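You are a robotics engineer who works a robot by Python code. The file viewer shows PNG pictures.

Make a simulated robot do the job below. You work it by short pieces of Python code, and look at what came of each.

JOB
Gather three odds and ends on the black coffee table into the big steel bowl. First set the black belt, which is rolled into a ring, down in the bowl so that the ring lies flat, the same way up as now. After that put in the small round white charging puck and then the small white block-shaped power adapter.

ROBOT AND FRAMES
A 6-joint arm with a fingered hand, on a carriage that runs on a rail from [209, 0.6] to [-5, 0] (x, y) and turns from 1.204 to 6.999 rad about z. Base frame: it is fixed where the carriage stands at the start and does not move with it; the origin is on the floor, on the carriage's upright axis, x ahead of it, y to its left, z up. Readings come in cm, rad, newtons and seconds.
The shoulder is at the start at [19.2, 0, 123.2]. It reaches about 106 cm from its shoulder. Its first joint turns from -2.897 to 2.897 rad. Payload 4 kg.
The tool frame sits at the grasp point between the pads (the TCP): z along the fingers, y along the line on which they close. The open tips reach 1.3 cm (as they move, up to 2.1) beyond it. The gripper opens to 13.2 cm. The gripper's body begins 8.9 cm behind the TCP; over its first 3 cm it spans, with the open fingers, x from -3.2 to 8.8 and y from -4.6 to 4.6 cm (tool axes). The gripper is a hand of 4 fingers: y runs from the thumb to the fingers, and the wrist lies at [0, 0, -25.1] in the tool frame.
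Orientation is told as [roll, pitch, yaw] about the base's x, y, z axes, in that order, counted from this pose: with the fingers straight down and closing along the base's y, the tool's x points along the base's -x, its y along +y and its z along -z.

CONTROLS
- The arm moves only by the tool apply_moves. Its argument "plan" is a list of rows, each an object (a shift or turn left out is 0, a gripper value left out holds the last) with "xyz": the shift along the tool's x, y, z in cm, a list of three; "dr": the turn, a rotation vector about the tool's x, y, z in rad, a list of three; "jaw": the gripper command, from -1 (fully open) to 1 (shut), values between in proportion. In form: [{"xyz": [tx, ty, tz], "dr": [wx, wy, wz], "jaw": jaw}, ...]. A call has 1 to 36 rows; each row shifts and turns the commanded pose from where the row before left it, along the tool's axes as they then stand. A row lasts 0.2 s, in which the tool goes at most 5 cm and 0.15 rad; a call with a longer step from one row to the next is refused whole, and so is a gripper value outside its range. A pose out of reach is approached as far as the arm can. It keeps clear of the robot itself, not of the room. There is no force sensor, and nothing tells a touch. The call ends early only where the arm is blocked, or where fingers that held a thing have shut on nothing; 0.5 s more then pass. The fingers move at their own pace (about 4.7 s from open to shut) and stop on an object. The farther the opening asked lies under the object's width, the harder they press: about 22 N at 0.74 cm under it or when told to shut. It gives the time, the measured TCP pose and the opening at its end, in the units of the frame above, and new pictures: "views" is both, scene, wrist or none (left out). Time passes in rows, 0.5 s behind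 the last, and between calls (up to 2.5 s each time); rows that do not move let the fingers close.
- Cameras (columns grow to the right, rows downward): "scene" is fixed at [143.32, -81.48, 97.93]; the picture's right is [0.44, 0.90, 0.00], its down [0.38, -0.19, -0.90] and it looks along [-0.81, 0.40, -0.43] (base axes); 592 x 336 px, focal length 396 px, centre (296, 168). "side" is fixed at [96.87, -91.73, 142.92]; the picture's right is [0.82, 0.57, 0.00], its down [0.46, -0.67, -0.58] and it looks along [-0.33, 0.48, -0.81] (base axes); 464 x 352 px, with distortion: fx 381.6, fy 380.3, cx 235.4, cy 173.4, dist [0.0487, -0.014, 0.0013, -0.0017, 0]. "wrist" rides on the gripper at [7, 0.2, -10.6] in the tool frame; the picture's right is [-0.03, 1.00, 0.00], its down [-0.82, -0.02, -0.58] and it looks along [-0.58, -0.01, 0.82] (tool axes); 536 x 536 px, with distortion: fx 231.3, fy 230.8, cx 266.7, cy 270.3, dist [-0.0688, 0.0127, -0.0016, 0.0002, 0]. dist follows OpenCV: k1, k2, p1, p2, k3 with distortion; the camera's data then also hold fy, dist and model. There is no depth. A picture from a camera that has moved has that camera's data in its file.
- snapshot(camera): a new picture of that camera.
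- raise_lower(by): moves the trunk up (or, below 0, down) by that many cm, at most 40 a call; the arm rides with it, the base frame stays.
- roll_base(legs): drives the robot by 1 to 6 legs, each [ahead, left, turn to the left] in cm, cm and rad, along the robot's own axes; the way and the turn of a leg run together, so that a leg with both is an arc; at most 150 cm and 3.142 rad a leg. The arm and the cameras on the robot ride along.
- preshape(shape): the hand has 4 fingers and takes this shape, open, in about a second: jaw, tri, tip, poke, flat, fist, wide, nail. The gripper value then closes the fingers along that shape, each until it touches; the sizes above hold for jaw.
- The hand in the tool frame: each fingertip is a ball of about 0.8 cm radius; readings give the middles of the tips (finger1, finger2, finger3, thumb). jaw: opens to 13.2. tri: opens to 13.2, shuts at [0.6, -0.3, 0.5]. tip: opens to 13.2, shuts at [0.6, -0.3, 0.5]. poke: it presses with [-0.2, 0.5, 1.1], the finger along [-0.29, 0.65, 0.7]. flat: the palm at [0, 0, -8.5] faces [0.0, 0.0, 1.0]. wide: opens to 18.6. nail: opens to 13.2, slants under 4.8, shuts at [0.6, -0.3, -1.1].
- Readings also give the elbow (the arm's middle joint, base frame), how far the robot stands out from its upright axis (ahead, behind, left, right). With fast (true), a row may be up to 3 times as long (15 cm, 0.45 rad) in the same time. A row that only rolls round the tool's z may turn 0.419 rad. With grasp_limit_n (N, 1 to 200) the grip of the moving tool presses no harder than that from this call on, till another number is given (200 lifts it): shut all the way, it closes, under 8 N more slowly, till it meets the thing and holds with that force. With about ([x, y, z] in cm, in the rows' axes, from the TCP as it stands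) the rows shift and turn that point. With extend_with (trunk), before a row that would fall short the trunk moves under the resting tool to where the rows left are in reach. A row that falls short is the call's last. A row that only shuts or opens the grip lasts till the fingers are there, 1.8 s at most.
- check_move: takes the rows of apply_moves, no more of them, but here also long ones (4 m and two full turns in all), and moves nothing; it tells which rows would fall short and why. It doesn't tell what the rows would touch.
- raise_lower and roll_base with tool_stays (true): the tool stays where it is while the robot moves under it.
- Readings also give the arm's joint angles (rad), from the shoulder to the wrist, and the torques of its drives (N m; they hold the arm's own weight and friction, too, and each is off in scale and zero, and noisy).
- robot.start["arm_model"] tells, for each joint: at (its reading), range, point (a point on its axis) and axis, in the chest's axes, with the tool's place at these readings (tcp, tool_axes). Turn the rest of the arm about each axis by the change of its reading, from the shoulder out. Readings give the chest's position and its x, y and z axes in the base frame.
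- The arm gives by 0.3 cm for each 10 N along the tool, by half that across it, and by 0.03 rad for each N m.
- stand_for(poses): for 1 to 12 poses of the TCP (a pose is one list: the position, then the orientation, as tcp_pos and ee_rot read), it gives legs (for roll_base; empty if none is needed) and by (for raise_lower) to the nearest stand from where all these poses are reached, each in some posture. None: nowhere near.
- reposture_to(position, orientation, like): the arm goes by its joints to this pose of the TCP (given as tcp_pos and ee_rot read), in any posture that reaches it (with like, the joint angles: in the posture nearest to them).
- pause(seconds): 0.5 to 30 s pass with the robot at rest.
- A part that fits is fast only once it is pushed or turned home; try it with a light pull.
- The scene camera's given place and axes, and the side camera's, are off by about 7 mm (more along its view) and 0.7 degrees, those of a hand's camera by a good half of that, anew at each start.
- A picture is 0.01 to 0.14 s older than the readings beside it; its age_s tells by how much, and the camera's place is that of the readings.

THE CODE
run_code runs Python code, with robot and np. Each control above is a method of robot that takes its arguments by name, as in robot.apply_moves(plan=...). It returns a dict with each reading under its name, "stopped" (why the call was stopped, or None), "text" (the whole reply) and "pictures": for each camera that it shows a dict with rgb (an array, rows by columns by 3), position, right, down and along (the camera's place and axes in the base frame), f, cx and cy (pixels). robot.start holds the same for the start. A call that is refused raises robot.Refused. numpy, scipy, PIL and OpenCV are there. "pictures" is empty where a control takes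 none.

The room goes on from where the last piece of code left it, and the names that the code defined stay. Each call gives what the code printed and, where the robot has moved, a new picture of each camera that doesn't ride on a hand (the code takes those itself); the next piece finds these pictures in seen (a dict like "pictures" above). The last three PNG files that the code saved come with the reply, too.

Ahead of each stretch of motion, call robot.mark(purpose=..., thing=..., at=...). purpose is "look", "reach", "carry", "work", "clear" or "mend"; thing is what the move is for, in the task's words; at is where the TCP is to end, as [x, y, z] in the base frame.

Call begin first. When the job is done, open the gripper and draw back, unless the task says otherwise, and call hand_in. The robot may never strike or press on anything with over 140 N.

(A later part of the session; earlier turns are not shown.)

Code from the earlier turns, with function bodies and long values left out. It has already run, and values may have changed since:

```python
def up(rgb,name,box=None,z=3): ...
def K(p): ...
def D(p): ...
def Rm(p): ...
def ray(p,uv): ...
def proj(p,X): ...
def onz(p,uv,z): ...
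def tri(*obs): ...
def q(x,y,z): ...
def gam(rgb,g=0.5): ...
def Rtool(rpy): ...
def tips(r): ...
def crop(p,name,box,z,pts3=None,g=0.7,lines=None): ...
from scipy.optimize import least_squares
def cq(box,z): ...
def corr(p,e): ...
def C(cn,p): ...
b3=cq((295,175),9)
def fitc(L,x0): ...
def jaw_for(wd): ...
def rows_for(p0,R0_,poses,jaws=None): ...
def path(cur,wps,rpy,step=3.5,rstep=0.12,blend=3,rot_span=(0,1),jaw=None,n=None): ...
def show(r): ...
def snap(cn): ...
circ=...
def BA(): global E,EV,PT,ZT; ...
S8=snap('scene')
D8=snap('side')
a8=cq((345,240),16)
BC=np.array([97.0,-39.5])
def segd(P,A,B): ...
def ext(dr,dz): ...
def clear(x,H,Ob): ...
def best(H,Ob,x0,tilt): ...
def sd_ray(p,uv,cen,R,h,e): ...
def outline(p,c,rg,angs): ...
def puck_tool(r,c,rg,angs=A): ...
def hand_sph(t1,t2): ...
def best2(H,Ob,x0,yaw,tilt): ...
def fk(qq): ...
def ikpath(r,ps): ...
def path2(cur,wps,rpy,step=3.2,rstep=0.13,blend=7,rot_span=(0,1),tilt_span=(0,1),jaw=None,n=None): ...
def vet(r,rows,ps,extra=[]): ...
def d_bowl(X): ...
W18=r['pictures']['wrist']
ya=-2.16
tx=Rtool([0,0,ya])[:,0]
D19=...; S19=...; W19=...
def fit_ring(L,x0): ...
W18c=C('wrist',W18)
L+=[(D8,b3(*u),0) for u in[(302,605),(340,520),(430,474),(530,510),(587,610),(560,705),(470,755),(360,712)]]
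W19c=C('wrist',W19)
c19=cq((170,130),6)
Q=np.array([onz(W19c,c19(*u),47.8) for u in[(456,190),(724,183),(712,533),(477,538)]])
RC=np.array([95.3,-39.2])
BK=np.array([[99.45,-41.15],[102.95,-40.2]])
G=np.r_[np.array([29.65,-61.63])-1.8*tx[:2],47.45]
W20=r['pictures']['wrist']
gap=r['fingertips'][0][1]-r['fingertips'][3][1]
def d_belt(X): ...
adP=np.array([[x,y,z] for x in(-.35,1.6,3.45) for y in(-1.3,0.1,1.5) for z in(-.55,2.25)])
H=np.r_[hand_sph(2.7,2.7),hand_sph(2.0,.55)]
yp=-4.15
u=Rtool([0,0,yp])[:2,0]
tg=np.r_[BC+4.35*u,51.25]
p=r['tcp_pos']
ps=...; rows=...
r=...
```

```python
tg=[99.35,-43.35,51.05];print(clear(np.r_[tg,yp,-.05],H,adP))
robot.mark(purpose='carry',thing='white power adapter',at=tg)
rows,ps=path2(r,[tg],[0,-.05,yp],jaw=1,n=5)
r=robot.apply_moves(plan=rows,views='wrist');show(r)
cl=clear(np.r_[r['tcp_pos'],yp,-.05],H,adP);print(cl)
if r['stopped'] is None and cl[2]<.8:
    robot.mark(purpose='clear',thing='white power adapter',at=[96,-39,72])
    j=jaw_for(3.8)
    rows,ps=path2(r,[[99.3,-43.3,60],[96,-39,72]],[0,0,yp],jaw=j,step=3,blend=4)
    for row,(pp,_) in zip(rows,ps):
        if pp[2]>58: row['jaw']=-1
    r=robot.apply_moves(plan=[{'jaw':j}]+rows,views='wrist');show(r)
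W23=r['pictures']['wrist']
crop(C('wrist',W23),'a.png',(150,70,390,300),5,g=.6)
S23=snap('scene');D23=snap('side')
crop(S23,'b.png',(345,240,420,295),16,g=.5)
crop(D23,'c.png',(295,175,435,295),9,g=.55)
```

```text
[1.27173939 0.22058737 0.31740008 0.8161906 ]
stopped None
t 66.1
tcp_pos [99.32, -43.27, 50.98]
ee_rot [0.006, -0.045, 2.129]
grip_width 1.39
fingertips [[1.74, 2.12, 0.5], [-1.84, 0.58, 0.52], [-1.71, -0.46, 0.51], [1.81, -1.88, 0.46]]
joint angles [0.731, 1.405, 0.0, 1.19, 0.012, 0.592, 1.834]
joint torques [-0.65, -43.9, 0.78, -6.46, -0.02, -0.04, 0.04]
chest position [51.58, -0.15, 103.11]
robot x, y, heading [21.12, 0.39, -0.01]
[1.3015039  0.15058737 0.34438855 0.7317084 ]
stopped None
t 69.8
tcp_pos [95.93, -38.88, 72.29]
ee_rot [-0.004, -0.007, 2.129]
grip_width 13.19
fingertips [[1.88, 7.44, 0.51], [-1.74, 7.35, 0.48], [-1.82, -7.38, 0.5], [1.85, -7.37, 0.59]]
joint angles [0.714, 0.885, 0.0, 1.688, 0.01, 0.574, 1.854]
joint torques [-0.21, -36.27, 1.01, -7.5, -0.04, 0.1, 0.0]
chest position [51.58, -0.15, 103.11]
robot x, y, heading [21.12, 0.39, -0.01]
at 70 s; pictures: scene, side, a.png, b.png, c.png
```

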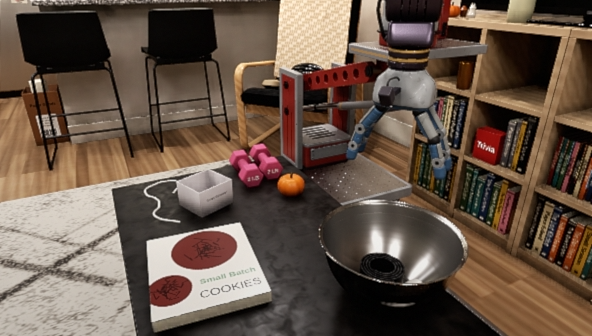

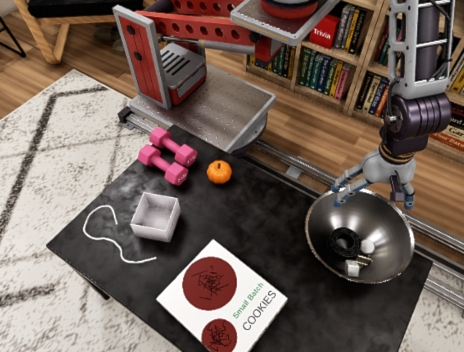

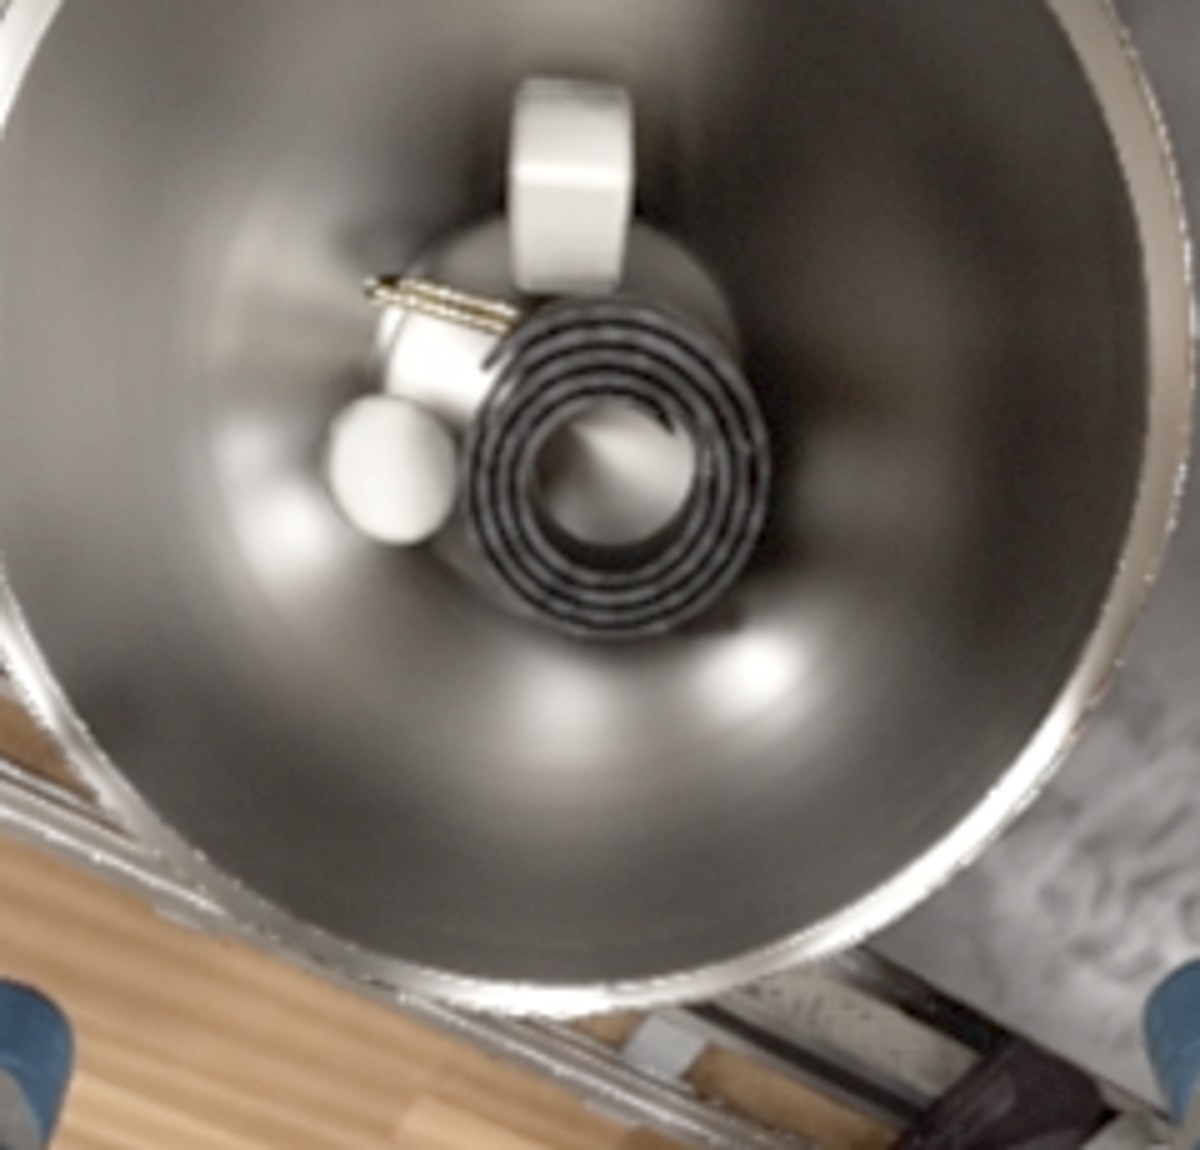

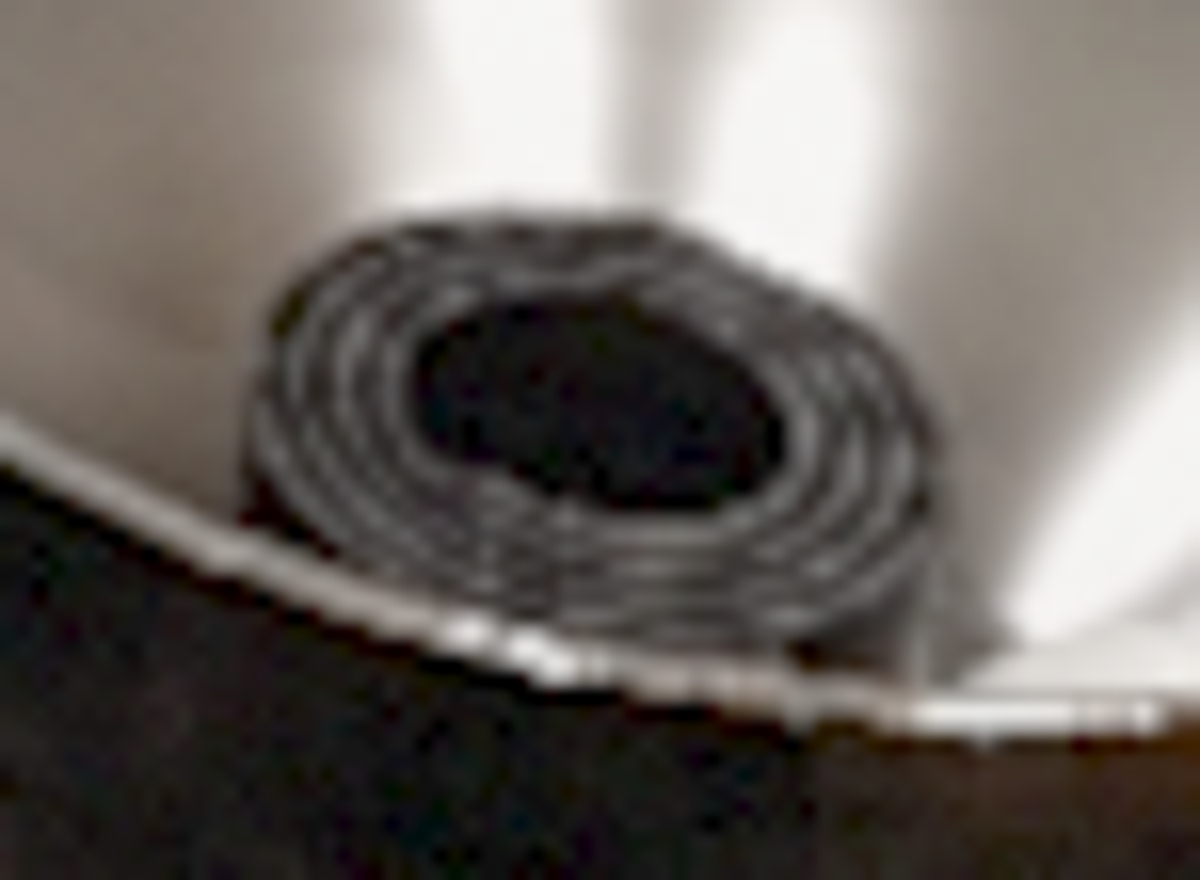

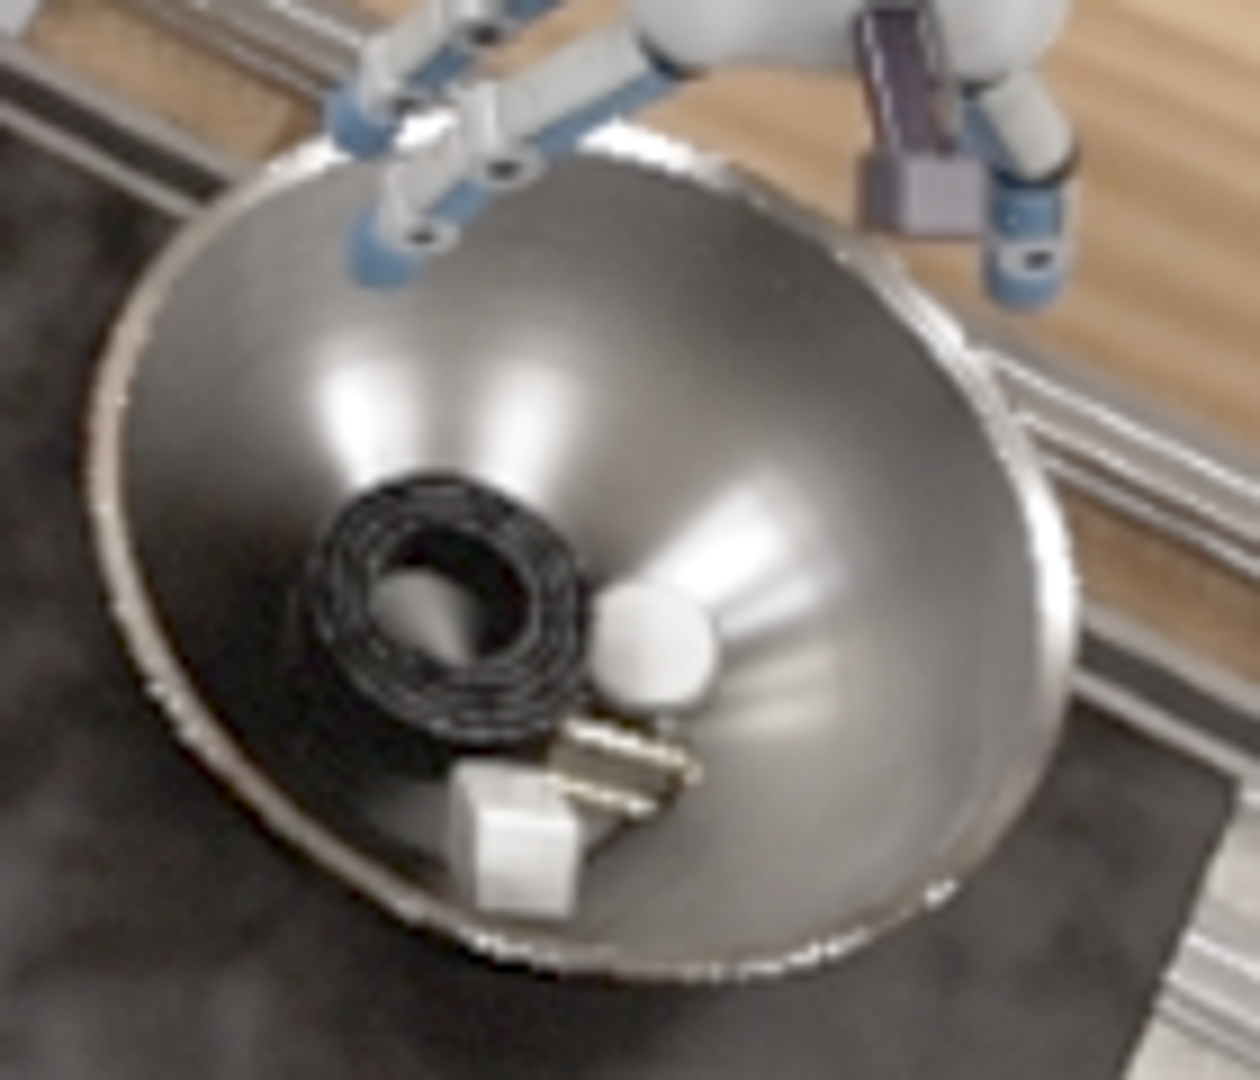

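Request:
hand_in()

```text
Handed in.
```

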